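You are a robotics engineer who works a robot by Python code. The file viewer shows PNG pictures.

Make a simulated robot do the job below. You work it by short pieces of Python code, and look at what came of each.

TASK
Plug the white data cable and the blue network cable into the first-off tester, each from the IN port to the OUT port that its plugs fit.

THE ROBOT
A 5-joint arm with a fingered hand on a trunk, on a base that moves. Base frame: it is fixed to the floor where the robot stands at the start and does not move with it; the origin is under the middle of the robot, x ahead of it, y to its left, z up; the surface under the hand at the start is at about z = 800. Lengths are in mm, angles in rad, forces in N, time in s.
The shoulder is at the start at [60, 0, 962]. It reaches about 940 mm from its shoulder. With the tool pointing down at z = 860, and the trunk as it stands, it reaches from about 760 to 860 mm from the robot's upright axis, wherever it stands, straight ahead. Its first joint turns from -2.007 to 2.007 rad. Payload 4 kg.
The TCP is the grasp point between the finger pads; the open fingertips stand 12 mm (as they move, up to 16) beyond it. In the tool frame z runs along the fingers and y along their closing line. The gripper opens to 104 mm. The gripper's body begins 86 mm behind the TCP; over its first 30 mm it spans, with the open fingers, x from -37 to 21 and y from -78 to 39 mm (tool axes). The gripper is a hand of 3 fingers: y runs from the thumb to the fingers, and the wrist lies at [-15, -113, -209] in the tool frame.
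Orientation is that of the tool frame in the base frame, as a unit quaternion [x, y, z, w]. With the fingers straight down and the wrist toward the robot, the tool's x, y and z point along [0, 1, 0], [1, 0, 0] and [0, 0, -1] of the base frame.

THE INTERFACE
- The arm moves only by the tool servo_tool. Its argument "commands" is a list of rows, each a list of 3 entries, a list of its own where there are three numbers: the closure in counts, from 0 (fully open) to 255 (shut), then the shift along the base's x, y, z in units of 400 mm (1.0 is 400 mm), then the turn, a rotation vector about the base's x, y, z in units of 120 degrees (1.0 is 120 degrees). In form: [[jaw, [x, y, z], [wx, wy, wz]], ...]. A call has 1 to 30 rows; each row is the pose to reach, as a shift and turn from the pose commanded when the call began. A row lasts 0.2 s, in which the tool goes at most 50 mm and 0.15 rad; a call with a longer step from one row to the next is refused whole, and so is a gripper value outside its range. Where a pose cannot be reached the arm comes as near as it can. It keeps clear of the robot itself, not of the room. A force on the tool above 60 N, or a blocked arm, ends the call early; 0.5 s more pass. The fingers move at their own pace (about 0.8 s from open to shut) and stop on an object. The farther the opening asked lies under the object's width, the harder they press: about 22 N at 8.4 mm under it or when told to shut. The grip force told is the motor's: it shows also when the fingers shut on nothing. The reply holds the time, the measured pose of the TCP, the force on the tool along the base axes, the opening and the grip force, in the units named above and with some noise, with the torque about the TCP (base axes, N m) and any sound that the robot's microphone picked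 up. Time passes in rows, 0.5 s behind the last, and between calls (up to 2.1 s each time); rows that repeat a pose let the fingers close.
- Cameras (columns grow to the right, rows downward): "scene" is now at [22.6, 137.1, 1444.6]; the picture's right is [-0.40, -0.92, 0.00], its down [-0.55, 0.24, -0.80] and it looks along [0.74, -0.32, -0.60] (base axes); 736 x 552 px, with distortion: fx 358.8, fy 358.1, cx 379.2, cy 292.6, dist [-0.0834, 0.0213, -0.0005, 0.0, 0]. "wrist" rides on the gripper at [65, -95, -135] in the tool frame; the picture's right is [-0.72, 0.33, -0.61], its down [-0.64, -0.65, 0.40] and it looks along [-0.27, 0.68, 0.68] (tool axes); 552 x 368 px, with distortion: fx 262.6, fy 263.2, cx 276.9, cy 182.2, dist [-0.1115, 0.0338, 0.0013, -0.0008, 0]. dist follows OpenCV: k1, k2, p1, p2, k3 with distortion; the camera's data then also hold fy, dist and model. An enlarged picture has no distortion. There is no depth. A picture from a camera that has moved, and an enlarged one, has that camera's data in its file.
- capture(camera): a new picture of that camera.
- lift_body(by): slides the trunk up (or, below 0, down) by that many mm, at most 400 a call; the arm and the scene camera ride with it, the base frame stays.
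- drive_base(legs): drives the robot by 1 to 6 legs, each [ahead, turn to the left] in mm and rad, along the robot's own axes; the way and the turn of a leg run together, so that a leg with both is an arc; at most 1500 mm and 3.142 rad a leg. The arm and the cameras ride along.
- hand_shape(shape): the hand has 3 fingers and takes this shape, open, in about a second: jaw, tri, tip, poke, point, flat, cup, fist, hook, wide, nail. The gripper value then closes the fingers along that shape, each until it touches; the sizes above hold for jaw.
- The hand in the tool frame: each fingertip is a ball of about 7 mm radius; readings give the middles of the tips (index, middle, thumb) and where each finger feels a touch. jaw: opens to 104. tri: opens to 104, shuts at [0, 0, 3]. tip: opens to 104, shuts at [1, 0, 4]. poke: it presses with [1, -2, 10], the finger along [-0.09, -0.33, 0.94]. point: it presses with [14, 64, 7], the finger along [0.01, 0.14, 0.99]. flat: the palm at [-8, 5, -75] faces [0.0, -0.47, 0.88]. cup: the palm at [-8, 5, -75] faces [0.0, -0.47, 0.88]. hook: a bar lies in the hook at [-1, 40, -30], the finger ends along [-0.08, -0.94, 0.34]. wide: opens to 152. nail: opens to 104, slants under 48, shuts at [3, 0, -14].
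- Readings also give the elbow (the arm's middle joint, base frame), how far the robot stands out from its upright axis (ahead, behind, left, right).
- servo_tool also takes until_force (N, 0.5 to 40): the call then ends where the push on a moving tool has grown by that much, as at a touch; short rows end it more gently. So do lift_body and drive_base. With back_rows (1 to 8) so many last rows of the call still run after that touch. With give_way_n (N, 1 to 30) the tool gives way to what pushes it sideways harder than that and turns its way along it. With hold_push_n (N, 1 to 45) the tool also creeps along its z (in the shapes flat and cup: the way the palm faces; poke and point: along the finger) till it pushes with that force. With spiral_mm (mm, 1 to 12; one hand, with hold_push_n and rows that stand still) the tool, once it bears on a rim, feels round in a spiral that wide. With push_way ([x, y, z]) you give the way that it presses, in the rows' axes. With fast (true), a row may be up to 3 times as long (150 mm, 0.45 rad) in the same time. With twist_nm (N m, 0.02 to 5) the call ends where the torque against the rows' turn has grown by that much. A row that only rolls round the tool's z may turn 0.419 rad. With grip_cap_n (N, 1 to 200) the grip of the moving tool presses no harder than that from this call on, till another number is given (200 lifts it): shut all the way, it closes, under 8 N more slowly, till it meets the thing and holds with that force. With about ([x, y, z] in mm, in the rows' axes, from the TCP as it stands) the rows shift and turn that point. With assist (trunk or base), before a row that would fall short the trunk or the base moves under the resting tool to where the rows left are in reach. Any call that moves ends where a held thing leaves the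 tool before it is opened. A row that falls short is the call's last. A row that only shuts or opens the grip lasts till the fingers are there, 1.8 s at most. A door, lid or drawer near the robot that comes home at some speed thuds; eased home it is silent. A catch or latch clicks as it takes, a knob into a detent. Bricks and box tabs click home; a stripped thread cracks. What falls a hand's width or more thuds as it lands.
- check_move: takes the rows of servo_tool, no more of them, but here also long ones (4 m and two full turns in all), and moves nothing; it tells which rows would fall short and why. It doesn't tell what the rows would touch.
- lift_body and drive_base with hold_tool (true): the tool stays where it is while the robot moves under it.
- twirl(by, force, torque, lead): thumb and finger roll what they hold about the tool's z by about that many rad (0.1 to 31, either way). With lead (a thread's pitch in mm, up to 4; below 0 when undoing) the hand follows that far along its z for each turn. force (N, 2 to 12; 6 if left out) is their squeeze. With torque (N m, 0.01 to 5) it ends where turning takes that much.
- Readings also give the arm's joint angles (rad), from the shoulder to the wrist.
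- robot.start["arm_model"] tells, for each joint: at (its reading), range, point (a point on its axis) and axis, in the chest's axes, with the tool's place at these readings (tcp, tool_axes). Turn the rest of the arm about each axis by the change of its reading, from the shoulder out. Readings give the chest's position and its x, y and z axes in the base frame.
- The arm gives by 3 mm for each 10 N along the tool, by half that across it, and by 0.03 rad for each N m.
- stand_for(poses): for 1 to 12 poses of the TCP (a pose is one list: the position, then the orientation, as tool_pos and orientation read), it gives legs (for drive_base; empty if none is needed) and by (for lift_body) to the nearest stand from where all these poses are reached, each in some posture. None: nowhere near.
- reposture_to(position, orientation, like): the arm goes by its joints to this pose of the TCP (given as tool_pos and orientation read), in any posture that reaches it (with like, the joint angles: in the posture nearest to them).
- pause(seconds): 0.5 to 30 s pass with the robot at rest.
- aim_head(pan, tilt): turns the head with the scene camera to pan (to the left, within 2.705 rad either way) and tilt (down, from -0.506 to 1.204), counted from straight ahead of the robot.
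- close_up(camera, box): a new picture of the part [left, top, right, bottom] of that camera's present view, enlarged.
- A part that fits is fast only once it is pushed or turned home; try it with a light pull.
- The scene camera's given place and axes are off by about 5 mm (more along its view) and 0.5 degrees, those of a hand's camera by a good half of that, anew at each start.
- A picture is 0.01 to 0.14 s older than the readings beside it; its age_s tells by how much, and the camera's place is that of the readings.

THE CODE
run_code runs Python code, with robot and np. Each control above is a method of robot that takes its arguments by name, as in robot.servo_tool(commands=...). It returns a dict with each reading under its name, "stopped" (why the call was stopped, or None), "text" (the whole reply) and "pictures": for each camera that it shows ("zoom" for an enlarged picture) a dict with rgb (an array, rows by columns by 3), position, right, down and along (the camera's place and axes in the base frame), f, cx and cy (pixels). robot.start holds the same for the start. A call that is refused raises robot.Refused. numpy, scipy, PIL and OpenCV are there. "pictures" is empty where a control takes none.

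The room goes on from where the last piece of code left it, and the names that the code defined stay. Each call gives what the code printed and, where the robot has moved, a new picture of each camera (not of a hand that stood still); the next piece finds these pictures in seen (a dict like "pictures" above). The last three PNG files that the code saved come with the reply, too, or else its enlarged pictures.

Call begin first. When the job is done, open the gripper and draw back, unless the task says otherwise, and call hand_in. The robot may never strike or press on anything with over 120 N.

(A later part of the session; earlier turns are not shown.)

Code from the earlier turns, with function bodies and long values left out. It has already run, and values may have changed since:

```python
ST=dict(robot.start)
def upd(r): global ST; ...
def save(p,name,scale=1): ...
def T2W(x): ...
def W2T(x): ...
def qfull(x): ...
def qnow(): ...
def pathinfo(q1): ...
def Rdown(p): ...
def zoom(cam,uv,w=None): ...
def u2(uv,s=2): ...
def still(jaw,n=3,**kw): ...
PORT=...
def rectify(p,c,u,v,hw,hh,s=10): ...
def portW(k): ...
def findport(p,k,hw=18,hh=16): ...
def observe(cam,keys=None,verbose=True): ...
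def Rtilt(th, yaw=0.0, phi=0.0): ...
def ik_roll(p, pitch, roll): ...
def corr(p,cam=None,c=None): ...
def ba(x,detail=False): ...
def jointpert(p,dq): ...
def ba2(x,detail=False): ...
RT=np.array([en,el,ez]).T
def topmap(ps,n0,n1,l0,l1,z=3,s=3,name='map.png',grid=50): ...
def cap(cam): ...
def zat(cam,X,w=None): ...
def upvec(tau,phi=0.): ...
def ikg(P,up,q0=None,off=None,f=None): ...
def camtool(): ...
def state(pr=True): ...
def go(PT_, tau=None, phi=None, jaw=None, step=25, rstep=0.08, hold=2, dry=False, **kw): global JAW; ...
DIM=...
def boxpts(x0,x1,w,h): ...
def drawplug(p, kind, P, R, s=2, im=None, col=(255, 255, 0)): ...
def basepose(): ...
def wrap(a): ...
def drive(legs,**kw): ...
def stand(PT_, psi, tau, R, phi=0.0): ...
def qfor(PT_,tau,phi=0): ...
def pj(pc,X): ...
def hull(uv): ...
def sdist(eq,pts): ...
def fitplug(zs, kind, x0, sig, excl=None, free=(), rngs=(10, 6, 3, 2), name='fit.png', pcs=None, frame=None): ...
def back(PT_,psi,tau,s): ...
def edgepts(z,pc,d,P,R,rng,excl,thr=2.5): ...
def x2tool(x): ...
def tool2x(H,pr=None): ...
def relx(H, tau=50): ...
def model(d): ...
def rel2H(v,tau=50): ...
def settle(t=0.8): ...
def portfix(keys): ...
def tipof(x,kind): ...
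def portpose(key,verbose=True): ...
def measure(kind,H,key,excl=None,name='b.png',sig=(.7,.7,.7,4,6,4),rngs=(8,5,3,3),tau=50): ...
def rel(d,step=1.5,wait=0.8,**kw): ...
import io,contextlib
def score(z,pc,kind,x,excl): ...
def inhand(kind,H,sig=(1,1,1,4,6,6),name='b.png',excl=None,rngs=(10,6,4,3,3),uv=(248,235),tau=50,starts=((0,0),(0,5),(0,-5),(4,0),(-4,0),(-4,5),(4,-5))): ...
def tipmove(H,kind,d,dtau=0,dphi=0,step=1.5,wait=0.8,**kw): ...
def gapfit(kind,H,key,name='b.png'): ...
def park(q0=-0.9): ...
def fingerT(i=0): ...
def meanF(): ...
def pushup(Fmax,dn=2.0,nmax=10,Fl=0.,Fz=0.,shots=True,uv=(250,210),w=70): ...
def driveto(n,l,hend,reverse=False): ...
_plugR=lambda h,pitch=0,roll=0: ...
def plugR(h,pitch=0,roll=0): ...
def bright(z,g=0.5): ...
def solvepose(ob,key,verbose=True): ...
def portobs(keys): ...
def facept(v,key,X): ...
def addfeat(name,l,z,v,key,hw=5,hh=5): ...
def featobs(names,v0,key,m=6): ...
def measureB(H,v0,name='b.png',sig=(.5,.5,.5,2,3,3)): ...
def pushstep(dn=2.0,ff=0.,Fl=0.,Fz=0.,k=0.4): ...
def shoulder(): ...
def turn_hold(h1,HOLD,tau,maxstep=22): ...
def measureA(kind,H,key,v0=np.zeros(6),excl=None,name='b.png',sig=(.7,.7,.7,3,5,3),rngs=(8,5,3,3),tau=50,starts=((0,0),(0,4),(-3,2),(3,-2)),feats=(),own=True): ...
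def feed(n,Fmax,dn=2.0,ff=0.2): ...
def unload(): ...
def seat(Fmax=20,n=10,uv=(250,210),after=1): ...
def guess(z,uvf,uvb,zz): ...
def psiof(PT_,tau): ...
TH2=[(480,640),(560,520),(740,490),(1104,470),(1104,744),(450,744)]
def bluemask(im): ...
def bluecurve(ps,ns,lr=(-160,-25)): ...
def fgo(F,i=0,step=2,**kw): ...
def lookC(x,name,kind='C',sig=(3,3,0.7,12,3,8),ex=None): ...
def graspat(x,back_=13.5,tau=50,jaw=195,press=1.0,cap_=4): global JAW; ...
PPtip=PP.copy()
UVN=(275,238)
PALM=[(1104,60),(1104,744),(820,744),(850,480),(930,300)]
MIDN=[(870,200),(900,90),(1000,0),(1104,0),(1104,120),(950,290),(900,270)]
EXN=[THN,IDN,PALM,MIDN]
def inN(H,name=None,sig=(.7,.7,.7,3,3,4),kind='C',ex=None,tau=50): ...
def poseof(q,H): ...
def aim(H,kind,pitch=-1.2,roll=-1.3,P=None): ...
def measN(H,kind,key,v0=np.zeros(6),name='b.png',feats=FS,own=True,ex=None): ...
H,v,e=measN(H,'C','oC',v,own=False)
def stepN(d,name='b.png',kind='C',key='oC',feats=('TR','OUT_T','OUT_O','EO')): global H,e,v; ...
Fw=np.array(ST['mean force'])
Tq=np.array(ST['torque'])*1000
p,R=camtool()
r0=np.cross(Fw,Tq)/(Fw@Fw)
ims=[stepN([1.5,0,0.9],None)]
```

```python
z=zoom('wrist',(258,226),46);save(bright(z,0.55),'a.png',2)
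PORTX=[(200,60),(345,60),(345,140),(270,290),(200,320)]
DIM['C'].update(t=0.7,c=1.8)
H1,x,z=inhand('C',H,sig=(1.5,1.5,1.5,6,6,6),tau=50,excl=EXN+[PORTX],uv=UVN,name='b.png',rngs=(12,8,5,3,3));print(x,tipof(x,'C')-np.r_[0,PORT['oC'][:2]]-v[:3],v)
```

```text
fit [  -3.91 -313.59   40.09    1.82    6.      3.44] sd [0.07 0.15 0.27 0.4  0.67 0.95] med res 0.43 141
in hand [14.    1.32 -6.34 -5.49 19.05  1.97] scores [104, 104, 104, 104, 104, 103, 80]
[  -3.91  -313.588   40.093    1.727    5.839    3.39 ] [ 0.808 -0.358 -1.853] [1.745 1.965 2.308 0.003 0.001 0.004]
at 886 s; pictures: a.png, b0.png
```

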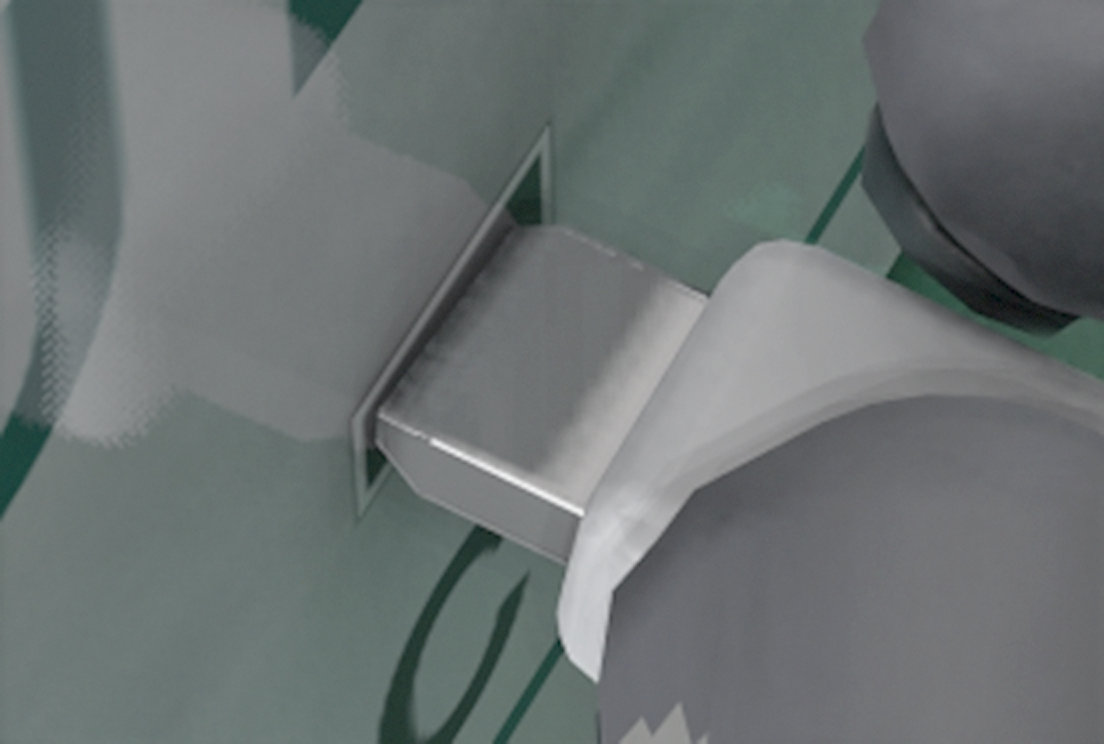

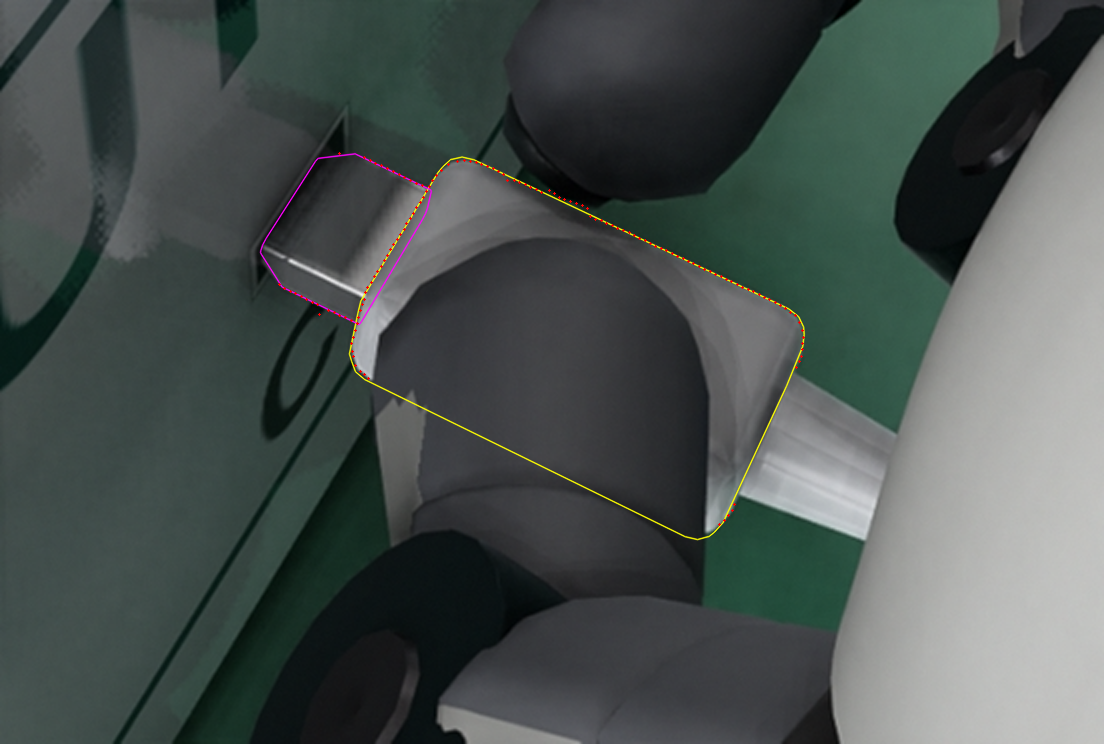

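```python
H=H1
def look(): return bright(zoom('wrist',(260,226),56),0.6)['rgb']
def grid(ims,name='a.png'):
    ims=list(ims)
    while len(ims)%2: ims.append(ims[0]*0)
    save(np.vstack([np.hstack(ims[i:i+2]) for i in range(0,len(ims),2)]),name)
ims=[look()]
tipmove(H,'C',np.array([-0.7,-0.6,0.0]),dphi=3,step=0.4,wait=0.6);print(meanF());ims.append(look())
rel([1.0,0,0.2],step=0.4,wait=0.6,until_force=3);ims.append(look())
if meanF()[0]>-2.5: rel([1.0,0,0.2],step=0.4,wait=0.6,until_force=3);ims.append(look())
grid(ims)
```

```text
pinch [ -16.52 -319.09   48.31] tau 37.1 phi 0.6 psi 8.8 F [-0.6 -0.9  0. ] gap 6.2 grip 4.2 stop None
[-0.659  0.115 -0.02 ]
pinch [ -15.99 -319.65   48.52] tau 37.0 phi 0.5 psi 8.7 F [-1.1 -1.  -0.7] gap 6.4 grip 3.3 stop None
   mean F [-1.51 -0.91 -0.21] torque [-0.05, -0.04, -0.02] touch [[-1.2, 4.8, -6.6], None, [-2.0, -8.4, -7.0]]
pinch [ -15.3  -318.32   50.19] tau 37.2 phi 0.5 psi 8.7 F [-0.9 -1.2  0.5] gap 6.2 grip 3.7 stop None
   mean F [-1.17 -0.22 -0.39] torque [0.01, 0.02, 0.03] touch [[-0.9, 4.5, -7.3], None, [-1.4, -7.8, -7.8]]
at 891 s; pictures: scene, wrist, a.png
```

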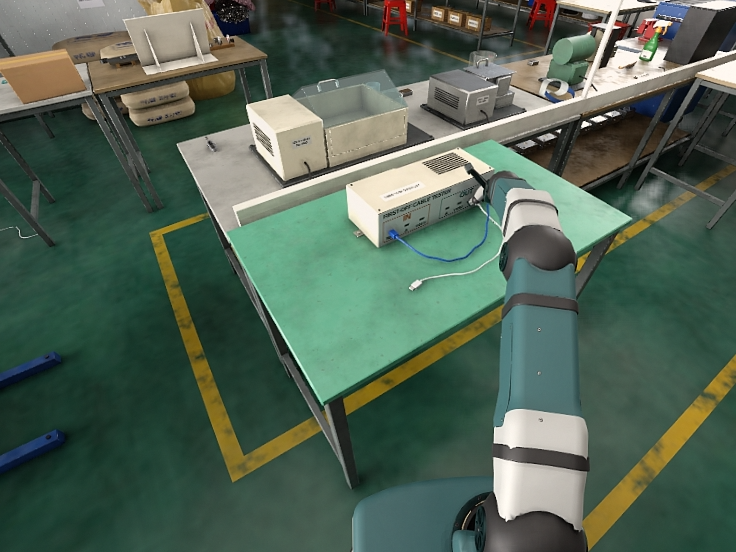

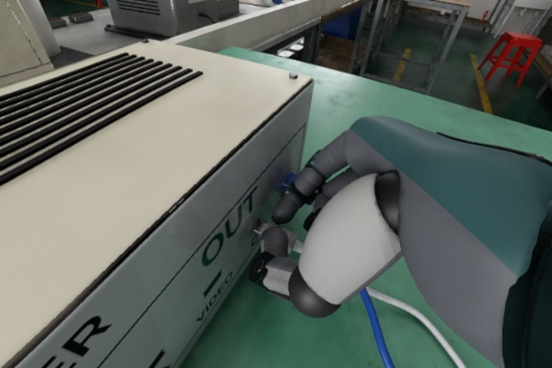

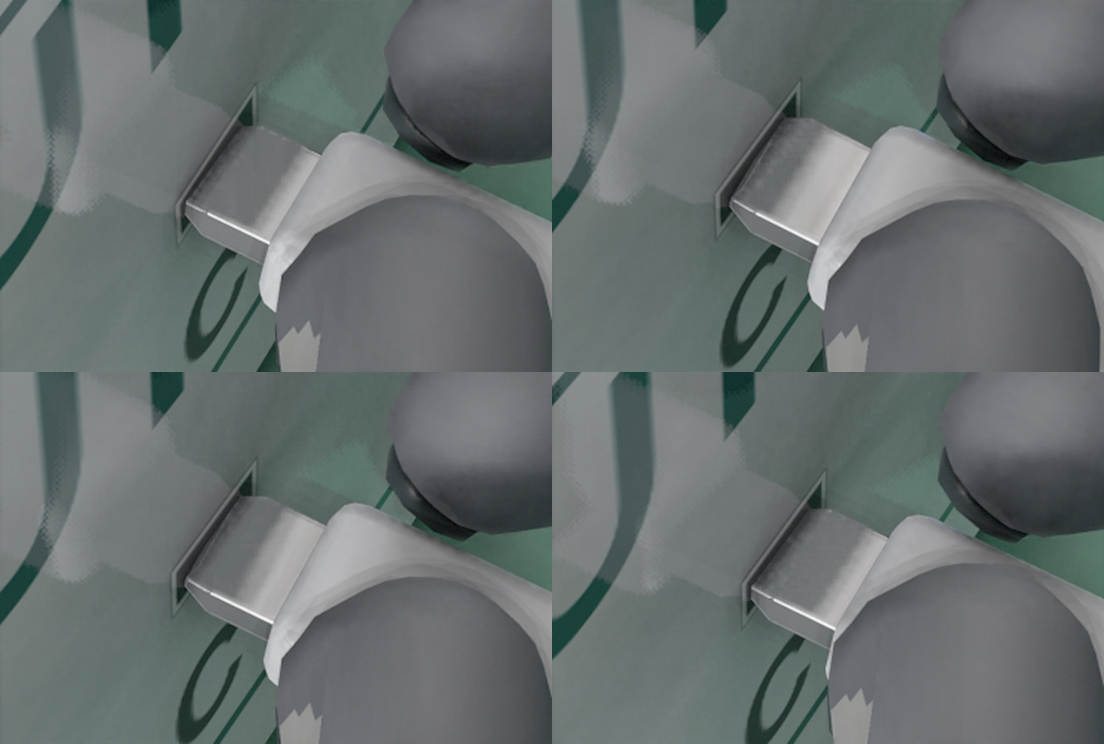

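```python
rel([-14,0,0],step=1.5,wait=0.5);ims=[look()]
go([-42,-275,46],37,0,step=4);go([-50,-240,22],37,0,step=4);settle(0.5);state();ims.append(zoom('wrist',UVN,92)['rgb'])
rel([0,0,-18],step=1.0,until_force=2.5,wait=0.6);print(fingerT(0),fingerT(2));ims.append(zoom('wrist',UVN,92)['rgb'])
grid(ims)
```

```text
pinch [ -29.96 -319.56   48.39] tau 36.8 phi 0.7 psi 8.4 F [ 0.2  0.1 -0.1] gap 5.6 grip 4.0 stop None
   mean F [-0.08 -0.06 -0.12] torque [0.0, -0.03, -0.01] touch [[-1.0, 3.9, -7.7], None, [-1.1, -7.9, -7.5]]
STOP stopped in row 14: the held thing left the tool; the commanded pose is now the measured one
pinch [ -48.62 -238.58   21.72] tau 37.2 phi -0.0 psi 11.3 F [ 0.6 -0.6  0.2] gap 0.0 grip 8.4 stop None
STOP stopped in row 9: the force on the tool changed by as much as was asked; the commanded pose now lies on the row's line, as far along as the tool got
pinch [ -47.82 -238.61   15.79] tau 37.1 phi -0.0 psi 11.3 F [0.9 1.1 0.7] gap 0.0 grip 8.1 stop None
   mean F [-0.13 -0.26  0.92] torque [-0.02, -0.01, -0.02] touch [[-1.9, 4.3, -7.2], None, [-1.6, -9.8, -7.1]]
[ -44.701 -241.55    16.156] [ -48.141 -232.755   17.173]
at 904 s; pictures: scene, wrist, a.png
```

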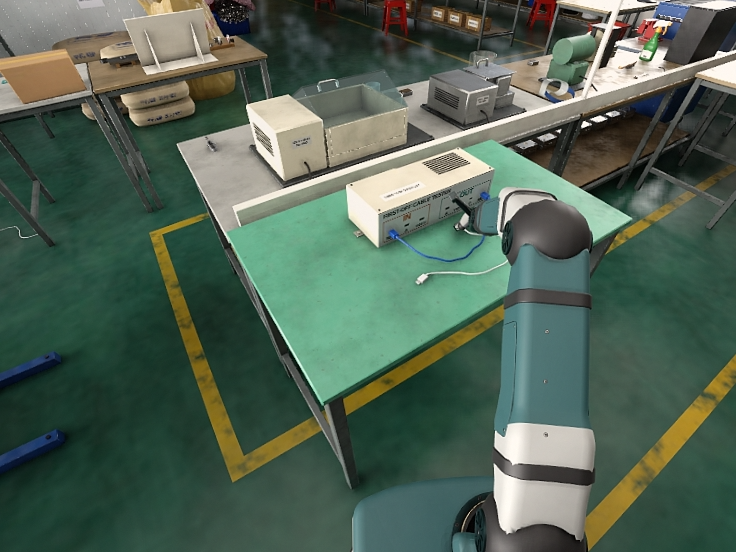

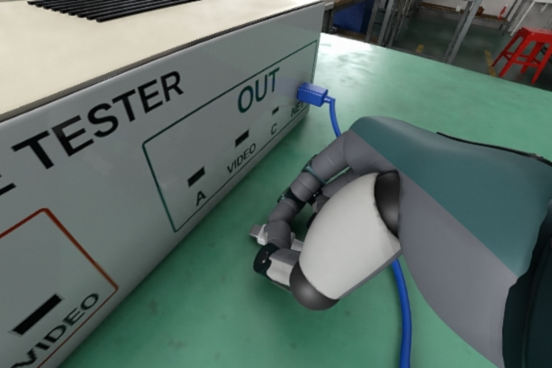

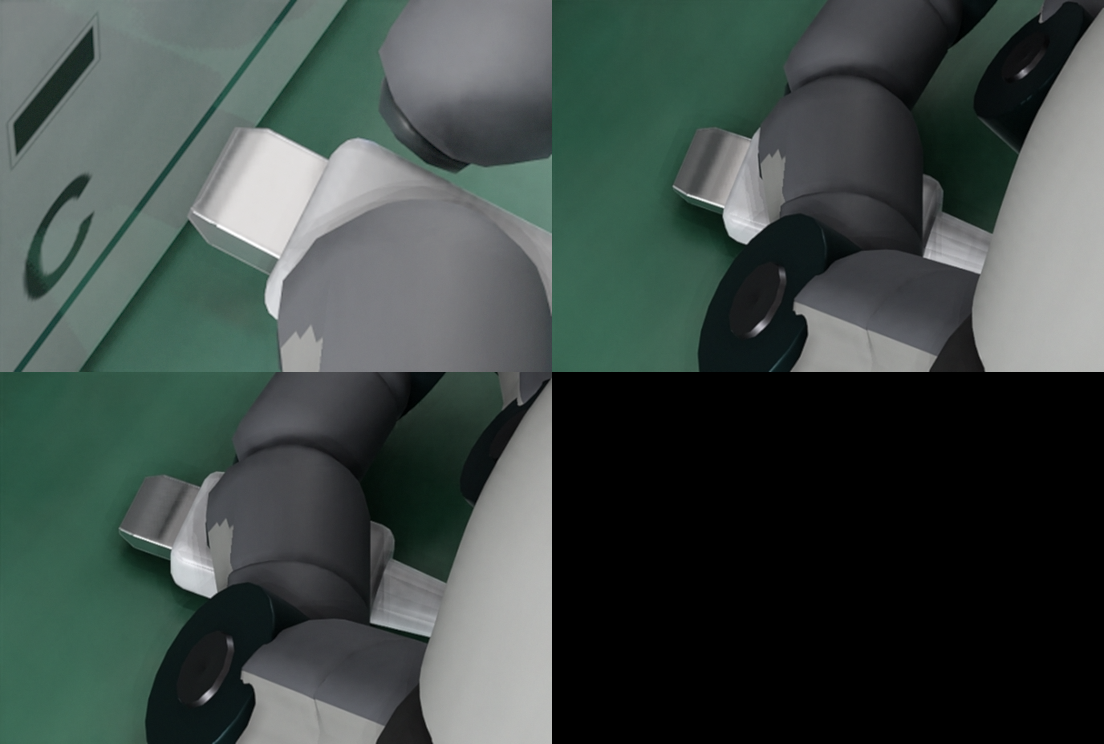

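```python
rel([0,0,6],step=2,wait=0);JAW=185;still(JAW,4);settle(1.0);state()
xc=lookC(np.array([-36,-237,4.2,5,0,0]),'a.png')
s=zat('scene',T2W([-130,-140,5]),200);topmap([s],-300,20,-400,150,z=3,s=2,name='b.png')
```

```text
pinch [ -48.17 -237.88   20.98] tau 37.1 phi -0.0 psi 11.3 F [ 0.2 -0.   0. ] gap 0.0 grip 8.5 stop None
pinch [ -48.18 -237.87   20.87] tau 37.1 phi -0.0 psi 11.3 F [-0.2 -0.7 -0.2] gap 29.8 grip 0.0 stop None
[128, 101, 101, 99, 20]
fit [ -36.76 -231.15    5.67   11.28    0.85  -15.1 ] sd [0.07 0.11 0.19 0.3  0.48 1.22] med res 0.5 174
at 908 s; pictures: scene, wrist, a0.png, b.png
```

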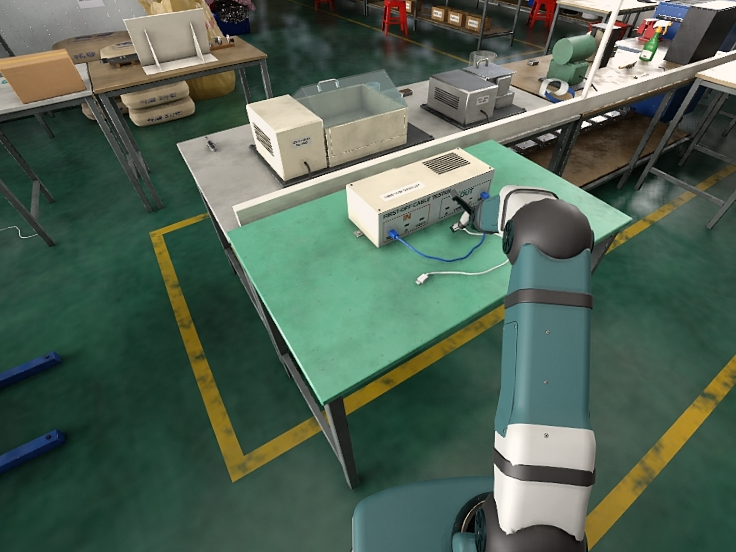

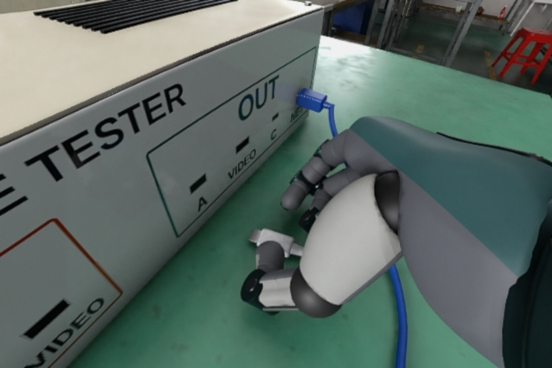

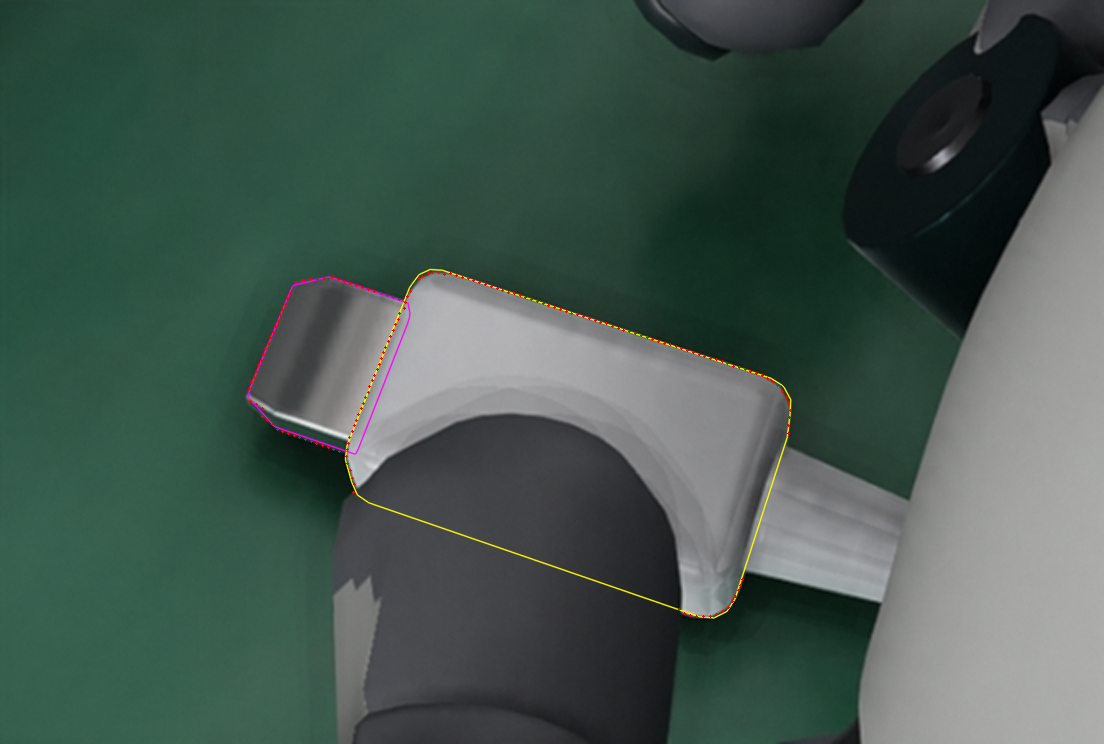

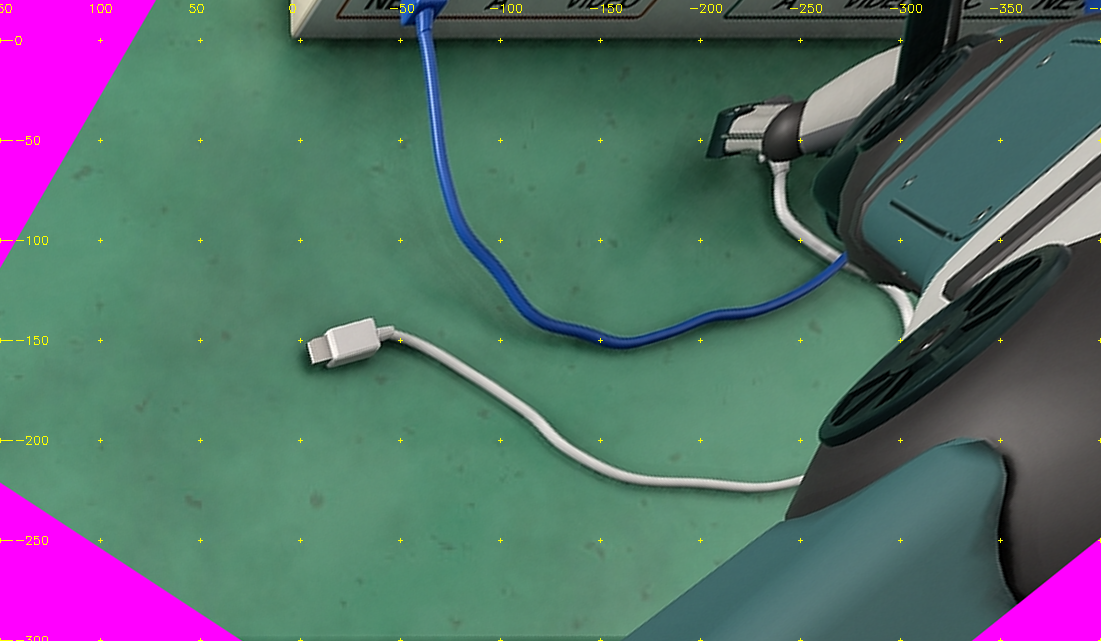

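```python
JAW=200;still(JAW,3)
x=xc+[0.2,-0.5,0,0,0,0];hd=np.array([np.cos(np.radians(x[3])),np.sin(np.radians(x[3]))]);G=x[:2]-13.5*hd
go(np.r_[G,14],37,3,step=2);settle(0.5);P,_,_,_=state()
rel(np.r_[G-P[:2],-10],step=0.7,until_force=2,wait=0.5);rel([0,0,-1.2],step=0.7,wait=0.6);print(fingerT(0),fingerT(2),ST['fingertips'])
z=zoom('wrist',UVN,92);x2=fitplug([z],'C',xc,np.array([3,3,1.5,5,3,5]),name='a.png',rngs=(14,8,5,3,2),excl=[[PALM,MIDN]])
```

```text
pinch [ -49.57 -236.52   15.49] tau 37.0 phi 2.9 psi 12.9 F [-0.3  0.5 -0.1] gap 22.1 grip 0.1 stop None
STOP stopped in row 12: the force on the tool changed by as much as was asked; the commanded pose now lies on the row's line, as far along as the tool got
pinch [ -51.46 -234.54   10.14] tau 37.1 phi 2.8 psi 12.9 F [0.7 0.3 1.9] gap 23.1 grip 0.1 stop None
   mean F [ 0.41 -0.31  1.56] torque [0.01, 0.02, -0.01] touch [None, None, [-2.1, -22.8, -8.3]]
pinch [ -51.71 -234.15   10.3 ] tau 37.1 phi 2.8 psi 12.9 F [-0.9  0.6  4.8] gap 22.8 grip 0.0 stop None
   mean F [-0.28  0.07  4.51] torque [0.11, -0.03, 0.02] touch [None, None, [-2.4, -20.9, -7.9]]
[ -46.377 -252.876    9.875] [ -56.113 -215.594    9.258] [[2.5, 19.1, -12.8], [-9.2, -3.8, -47.0], [2.3, -19.4, -14.5]]
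fit [ -38.03 -232.5     6.64   14.42    0.28   -2.12] sd [0.1  0.16 0.22 0.29 0.37 0.84] med res 1.31 177
at 916 s; pictures: scene, wrist, a0.png
```

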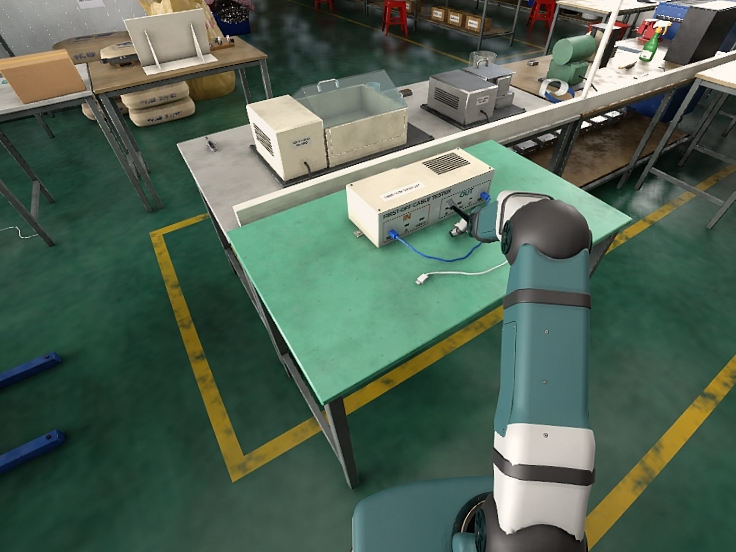

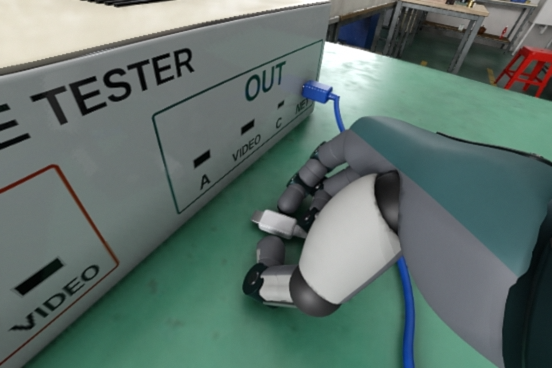

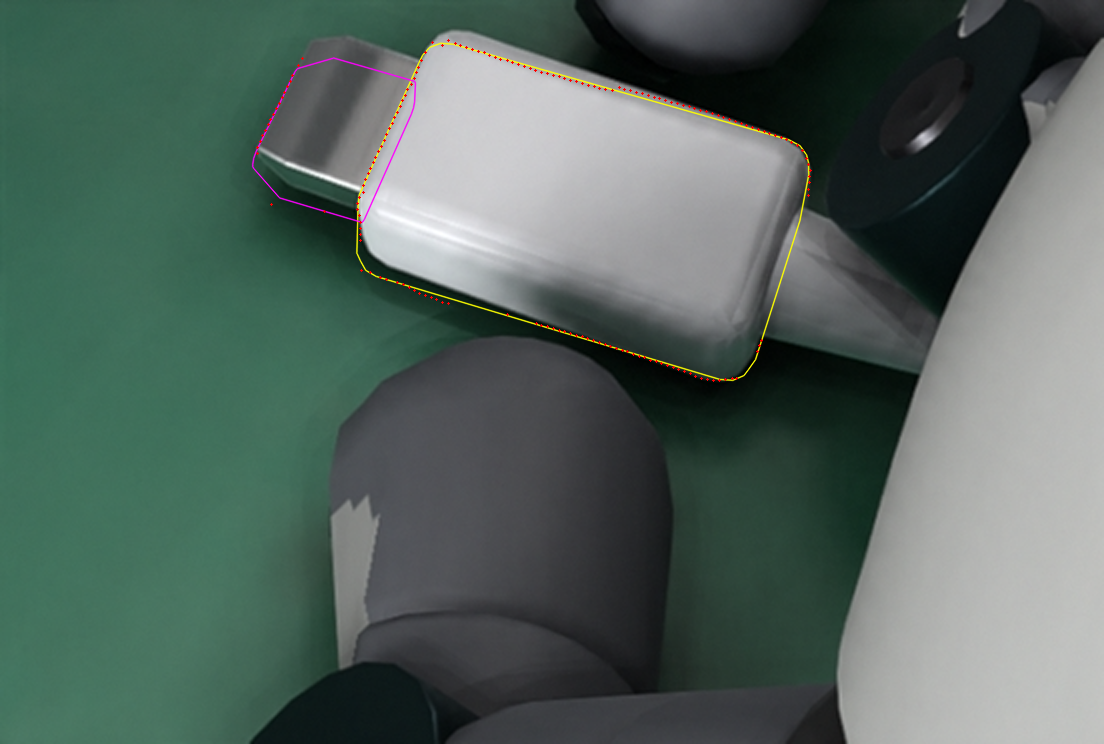

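```python
P,t_,f_,_=state(False);go(P+[0,0,-0.4],37,0.5,step=0.5);settle(0.6);state();print(meanF(),ST['touch'],fingerT(0),fingerT(2))
JAW=255;still(255,8,grip_cap_n=3);settle(0.5);state();print(ST['fingertips'],ST['touch'],meanF())
H=rel2H([13.5,1,-4.2,0,0,-3],37)
H,xc,z=inhand('C',H,sig=(3,2,2,8,5,8),tau=37,excl=EXN,uv=UVN,name='a.png',rngs=(16,10,6,4,3,3));print(xc)
rel([0,0,7],step=1.5);print(ST['fingertips'])
H,xc,z=inN(H,'b.png',tau=37)
```

```text
pinch [ -51.4  -232.75    8.  ] tau 36.8 phi 0.5 psi 12.0 F [-1.5 -0.7  2. ] gap 23.4 grip 0.2 stop None
[-0.04  -1.108  2.77 ] [None, None, [-1.8, -22.1, -7.7]] [ -46.382 -251.533    6.807] [ -55.512 -214.104    7.719]
pinch [ -52.08 -233.41    8.61] tau 36.8 phi 0.7 psi 11.9 F [-0.5  0.8  2.4] gap 9.0 grip 3.2 stop None
[[3.5, 9.8, -13.2], [-9.0, -4.0, -54.2], [2.6, -14.2, -14.3]] [[0.6, 6.5, -9.1], None, [2.2, -8.9, -12.6]] [-0.595  0.838  1.75 ]
fit [ -37.98 -228.41    5.98   11.51    0.81  -12.2 ] sd [0.08 0.13 0.19 0.33 0.45 1.31] med res 0.53 144
in hand [ 14.85   1.97  -2.6   -0.39   1.07 -11.13] scores [100, 100, 100, 100, 99, 99, 99]
[ -37.954 -228.45     5.926   11.554    0.873  -11.803]
pinch [ -51.48 -232.38   13.71] tau 36.8 phi 0.7 psi 12.0 F [ 0.3 -0.6 -0.9] gap 8.8 grip 3.2 stop None
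   mean F [-0.12 -0.15  0.01] torque [0.02, -0.02, -0.01] touch [[1.6, 5.5, -9.3], None, [2.0, -7.3, -14.2]]
[[3.5, 9.8, -13.2], [-9.0, -4.0, -54.2], [2.6, -14.2, -14.3]]
fit [ -37.29 -227.45   11.07   12.01    1.74  -13.26] sd [0.06 0.09 0.13 0.31 0.42 0.96] med res 0.81 144
in hand [ 14.92   1.88  -2.58  -0.1    1.86 -12.5 ] scores [92, 92, 92, 92, 92]
at 923 s; pictures: scene, wrist, a0.png, b0.png
```

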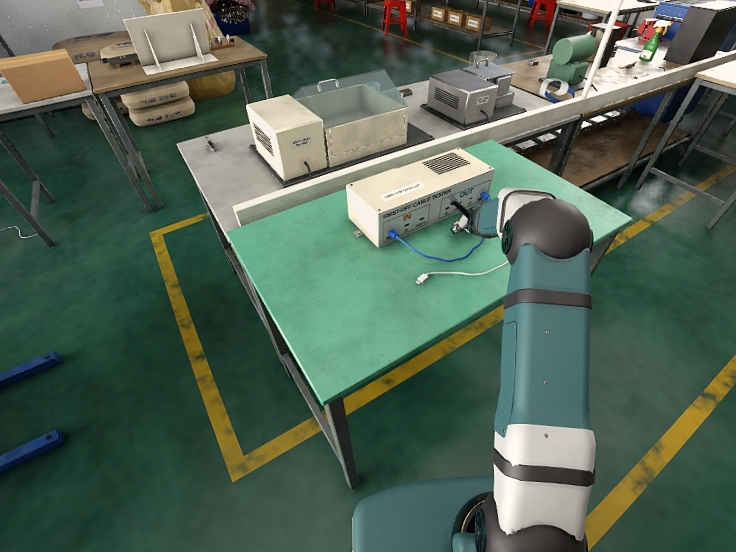

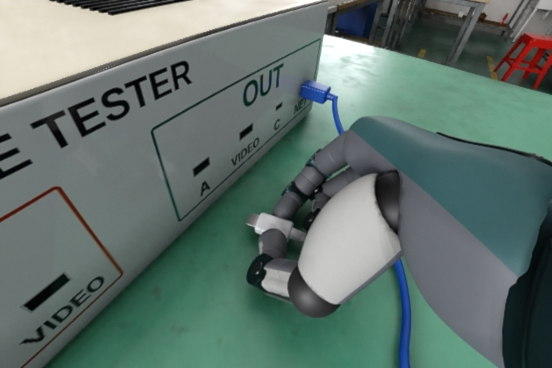

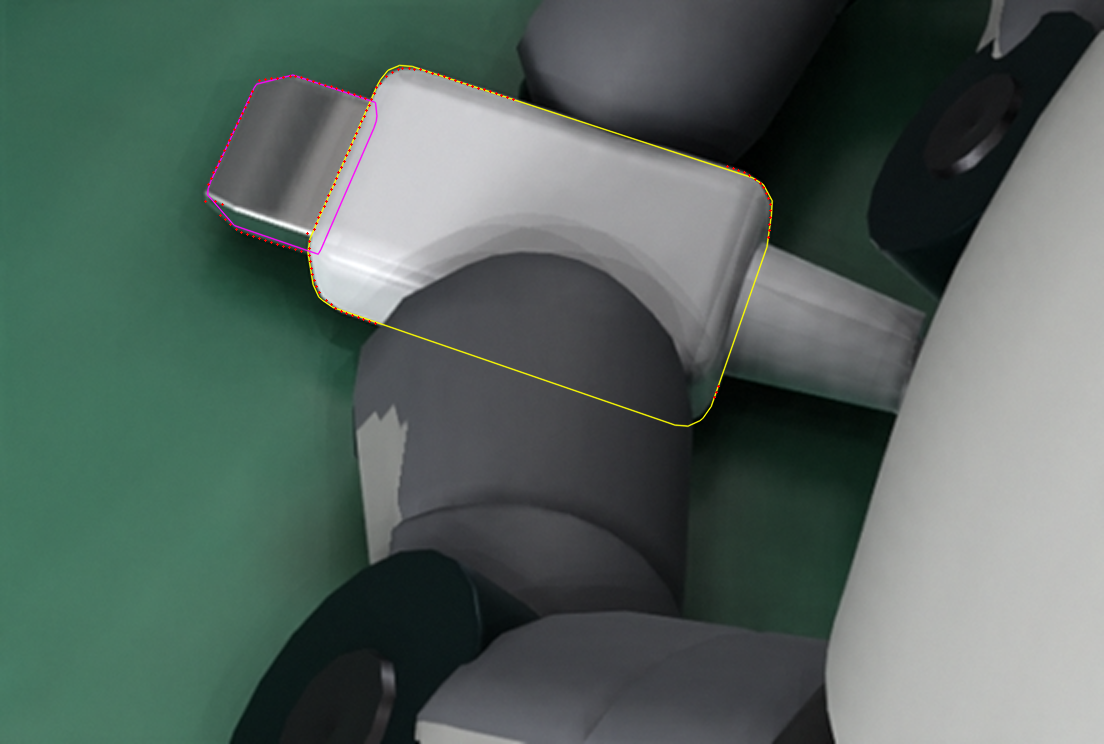

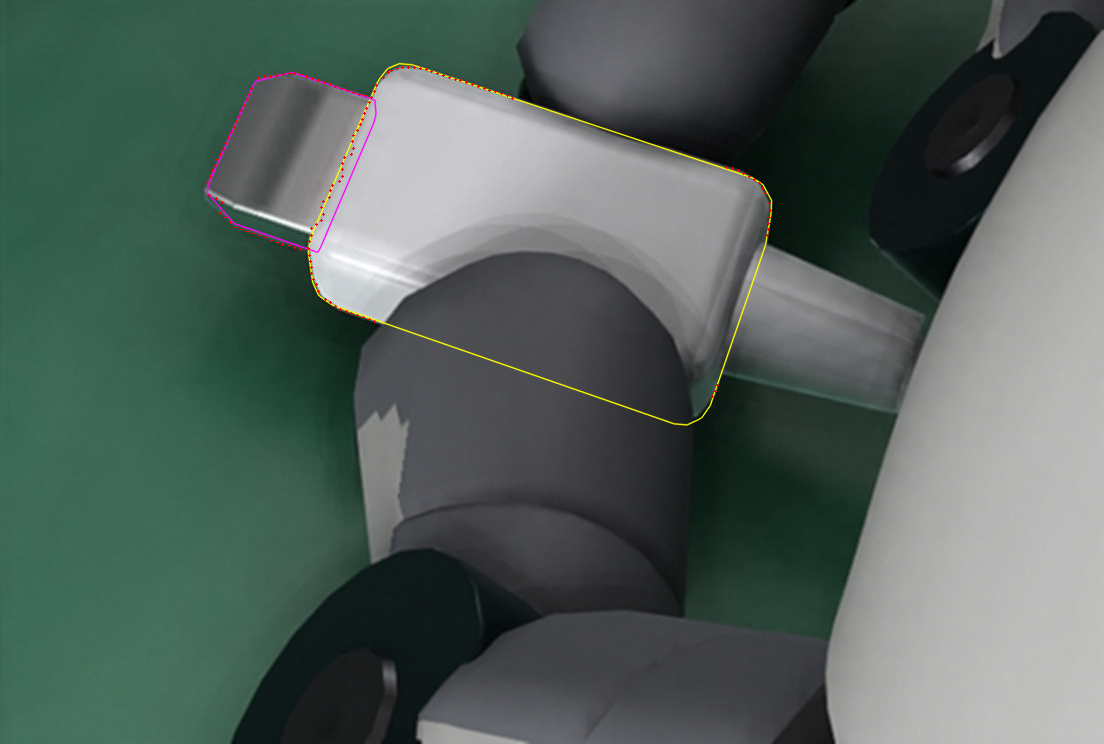

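```python
still(255,5,grip_cap_n=12);settle(1);state();print(ST['fingertips'],ST['touch'])
H,xc,z=inN(H,'a.png',tau=37)
settle(5);state();print(ST['fingertips'],ST['touch'])
H,xc,z=inN(H,'b.png',tau=37)
```

```text
pinch [ -51.45 -232.47   13.71] tau 36.8 phi 0.7 psi 12.0 F [ 0.   0.2 -0.2] gap 6.1 grip 5.7 stop None
[[2.5, 10.6, -11.7], [-8.6, -2.4, -56.8], [2.2, -14.7, -15.2]] [[2.2, 5.3, -8.0], None, [1.9, -7.9, -13.3]]
fit [ -37.84 -225.82   10.86   17.04    0.76  -15.89] sd [0.06 0.08 0.13 0.35 0.46 0.92] med res 0.78 147
in hand [ 14.71   3.7   -2.75   4.96   1.02 -15.09] scores [98, 97, 97, 29, 27]
pinch [ -51.49 -232.38   13.71] tau 36.8 phi 0.7 psi 12.0 F [-0.2 -0.6 -0.1] gap 6.7 grip 5.3 stop None
[[2.1, 8.8, -13.6], [-8.6, -2.4, -56.8], [2.9, -13.6, -14.8]] [[2.2, 4.7, -9.0], None, [2.6, -7.8, -13.9]]
fit [ -37.53 -226.2    10.76   15.05    0.6   -14.77] sd [0.06 0.09 0.13 0.33 0.44 0.89] med res 0.77 144
in hand [ 14.96   3.16  -2.87   3.06   0.88 -14.15] scores [106, 106, 105, 105, 105]
at 930 s; pictures: scene, wrist, a0.png, b0.png
```

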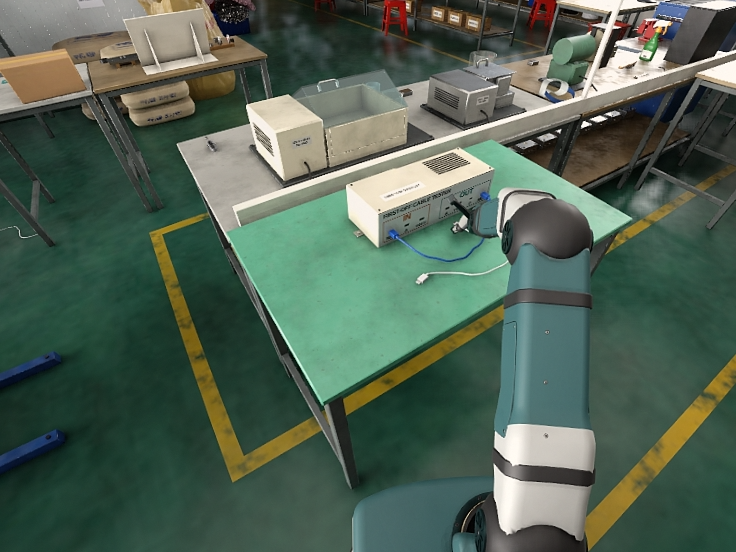

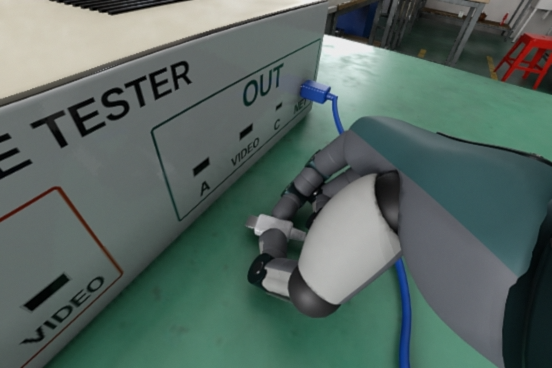

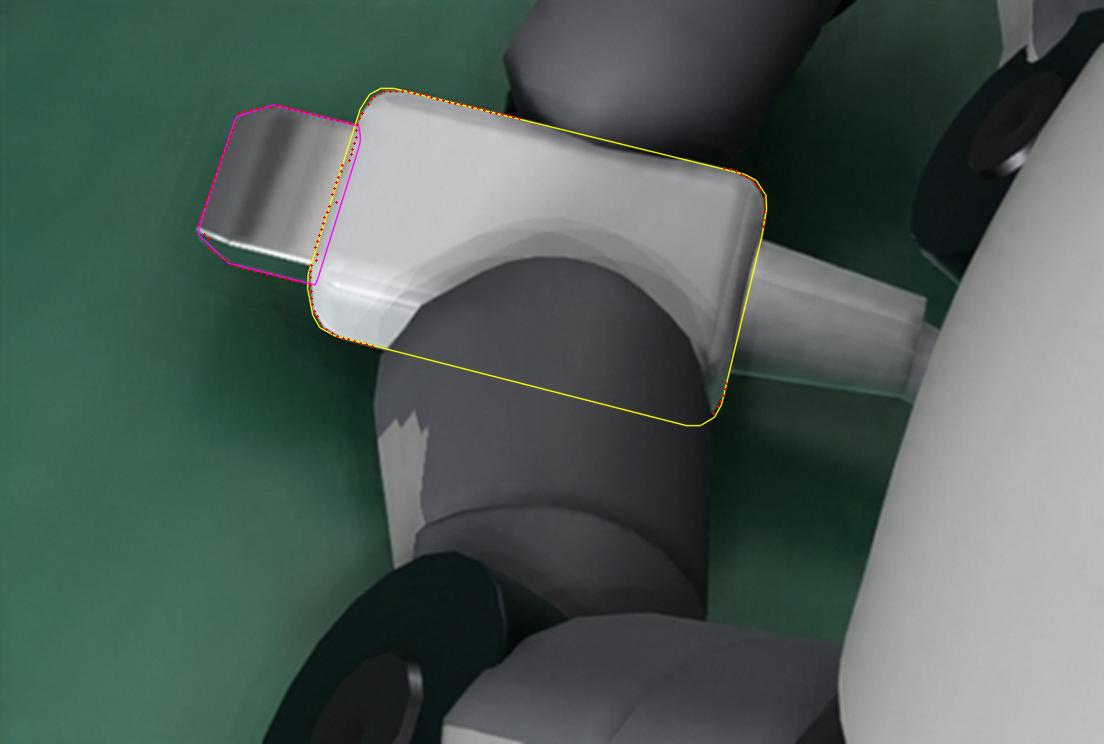

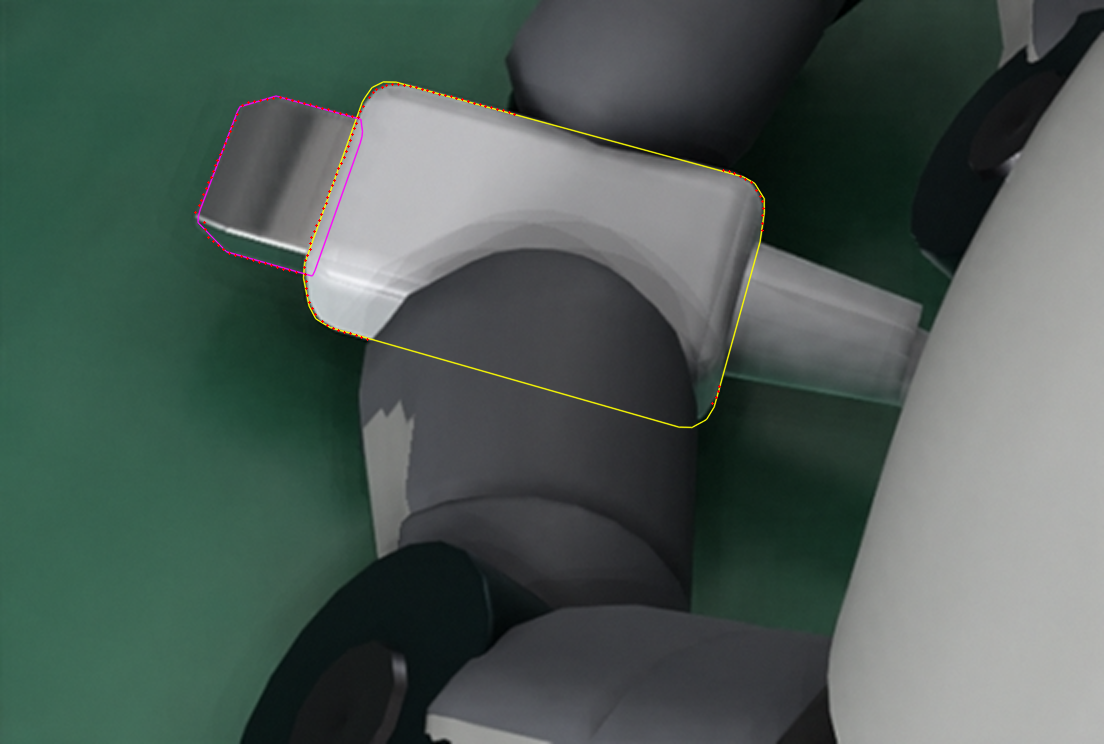

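```python
go([-50,-245,15],42,-7,step=1.5);go([-50,-260,14],45,-13,step=1.5);settle(0.5);state();print(meanF(),ST['touch'])
H,xc,z=inN(H,None,tau=37);print(xc)
rel([0,0,-8],step=0.7,until_force=1.5,wait=0.5)
JAW=190;still(JAW,4);rel([0,0,10],step=2,wait=1.0)
xc=lookC(np.r_[xc[:2],5,xc[3],0,-3],'a.png')
```

```text
pinch [ -50.28 -260.37   12.94] tau 44.9 phi -13.2 psi -2.4 F [ 0.   0.1 -0.6] gap 5.9 grip 5.3 stop None
[ 0.069  0.065 -0.21 ] [[2.2, 5.6, -9.0], None, [1.7, -8.2, -13.7]]
in hand [ 14.95   3.25  -3.11   4.22   0.03 -12.68] scores [106, 106, 106, 106, 105]
[ -34.914 -257.617   12.687   -0.069    8.689    0.059]
STOP stopped in row 5: the force on the tool changed by as much as was asked; the commanded pose now lies on the row's line, as far along as the tool got
pinch [ -51.   -259.66   14.23] tau 45.0 phi -13.2 psi -2.3 F [-0.7 -0.2 -0.3] gap 5.9 grip 5.3 stop None
   mean F [0.2  0.27 1.1 ] torque [-0.03, 0.05, 0.0] touch [[2.3, 5.1, -9.3], None, [1.9, -7.9, -14.3]]
pinch [ -50.85 -260.25   24.07] tau 44.9 phi -13.2 psi -2.3 F [-0.2  0.7 -0.4] gap 26.6 grip 0.0 stop None
   mean F [ 0.06 -0.09 -0.06] torque [0.01, 0.03, 0.01] touch [[-3.9, 38.7, -14.9], [-14.2, 36.4, -25.4], None]
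[126, 125, 125, 125, 125]
fit [ -34.39 -259.54    6.06   -1.5     2.07  -10.51] sd [0.07 0.09 0.22 0.2  0.45 0.97] med res 0.47 172
at 942 s; pictures: scene, wrist, a0.png
```

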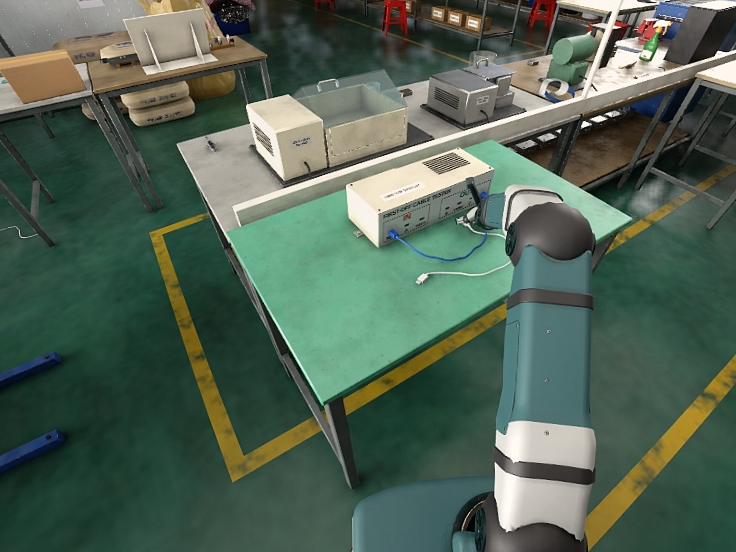

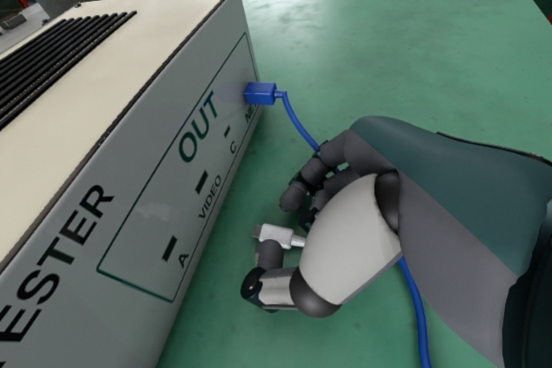

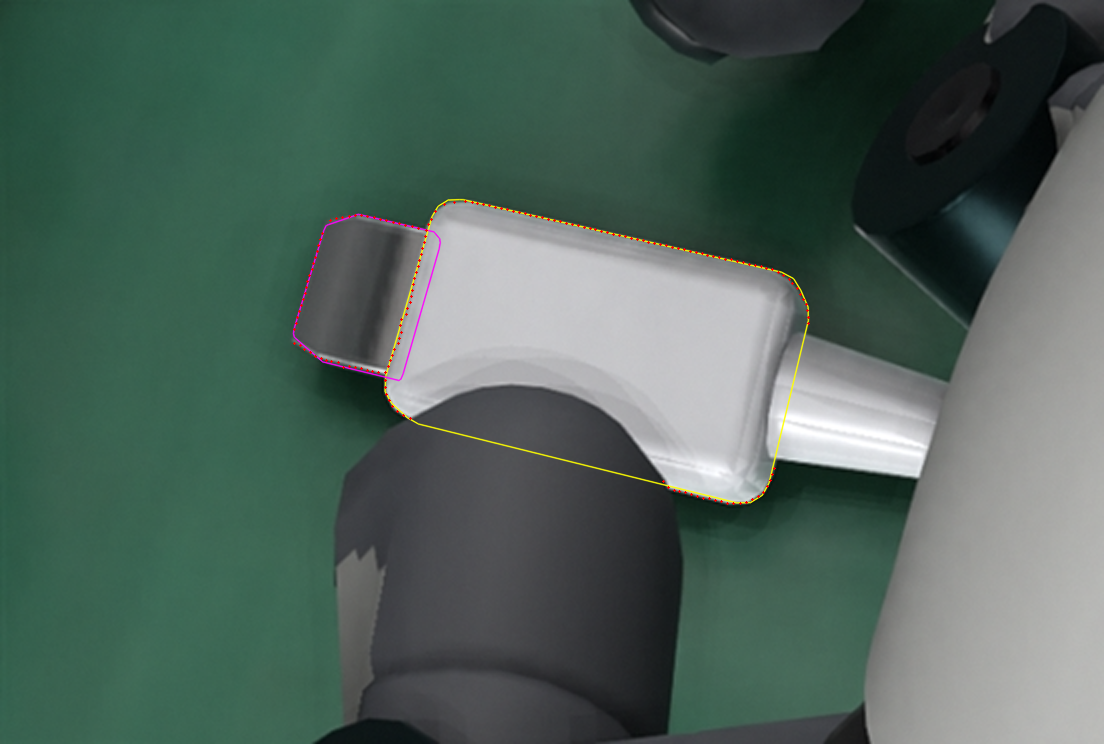

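```python
go([-55,-255,55],50,0,step=5);settle(0.5)
upd(robot.hand_shape(shape='tip'));PP=PPtip.copy();JAW=200;still(JAW,5)
go([-50,-259,28],57,0,step=5);settle(0.6);state()
xc=lookC(xc,None,ex=None)
x=xc+[0.3,-0.5,0,0,0,0];hd=np.array([np.cos(np.radians(x[3])),np.sin(np.radians(x[3]))]);G=x[:2]-14*hd
P,_,_,_=state(False);rel(np.r_[G-P[:2],15-P[2]],step=2,wait=0.5)
rel([0,0,-10],step=0.7,until_force=2,wait=0.6);print(fingerT(0),fingerT(2),ST['fingertips'])
z=zoom('wrist',(248,235),92);x2=fitplug([z],'C',xc,np.array([3,3,1.5,5,3,5]),name='a.png',rngs=(20,14,8,5,3,2),excl=[[TH2]])
```

```text
pinch [ -48.79 -259.52   28.12] tau 56.7 phi 0.3 psi 0.2 F [ 0.3 -0.5 -0.4] gap 21.7 grip 0.0 stop None
[47, 47, 46, 46, 46]
fit [ -33.54 -259.21    5.67   -2.79   -0.7    -1.93] sd [0.36 0.37 0.54 0.62 0.86 1.48] med res 0.75 87
pinch [ -48.18 -258.88   15.19] tau 56.8 phi 0.2 psi 0.2 F [ 0.4 -0.1  0.8] gap 21.7 grip 0.0 stop None
   mean F [ 0.25  0.22 -0.16] torque [-0.01, -0.01, -0.02] touch [[-3.9, 38.7, -14.9], [-14.2, 36.4, -25.4], None]
STOP stopped in row 11: the force on the tool changed by as much as was asked; the commanded pose now lies on the row's line, as far along as the tool got
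pinch [ -47.42 -258.48    8.93] tau 56.8 phi 0.3 psi 0.2 F [0.3 0.3 1.6] gap 22.7 grip 0.1 stop None
   mean F [ 0.39 -0.41  0.94] torque [0.03, -0.03, -0.01] touch [None, None, [-4.7, -21.0, 12.0]]
[ -46.921 -276.785    8.019] [ -48.055 -239.882    9.447] [[-0.4, 17.6, 4.3], [-8.8, -3.7, -47.5], [0.4, -19.3, 2.6]]
fit [ -34.73 -259.1     4.8    -2.39   -0.07  -13.35] sd [0.24 0.24 0.33 0.28 0.3  0.68] med res 0.45 141
at 956 s; pictures: scene, wrist, a0.png
```

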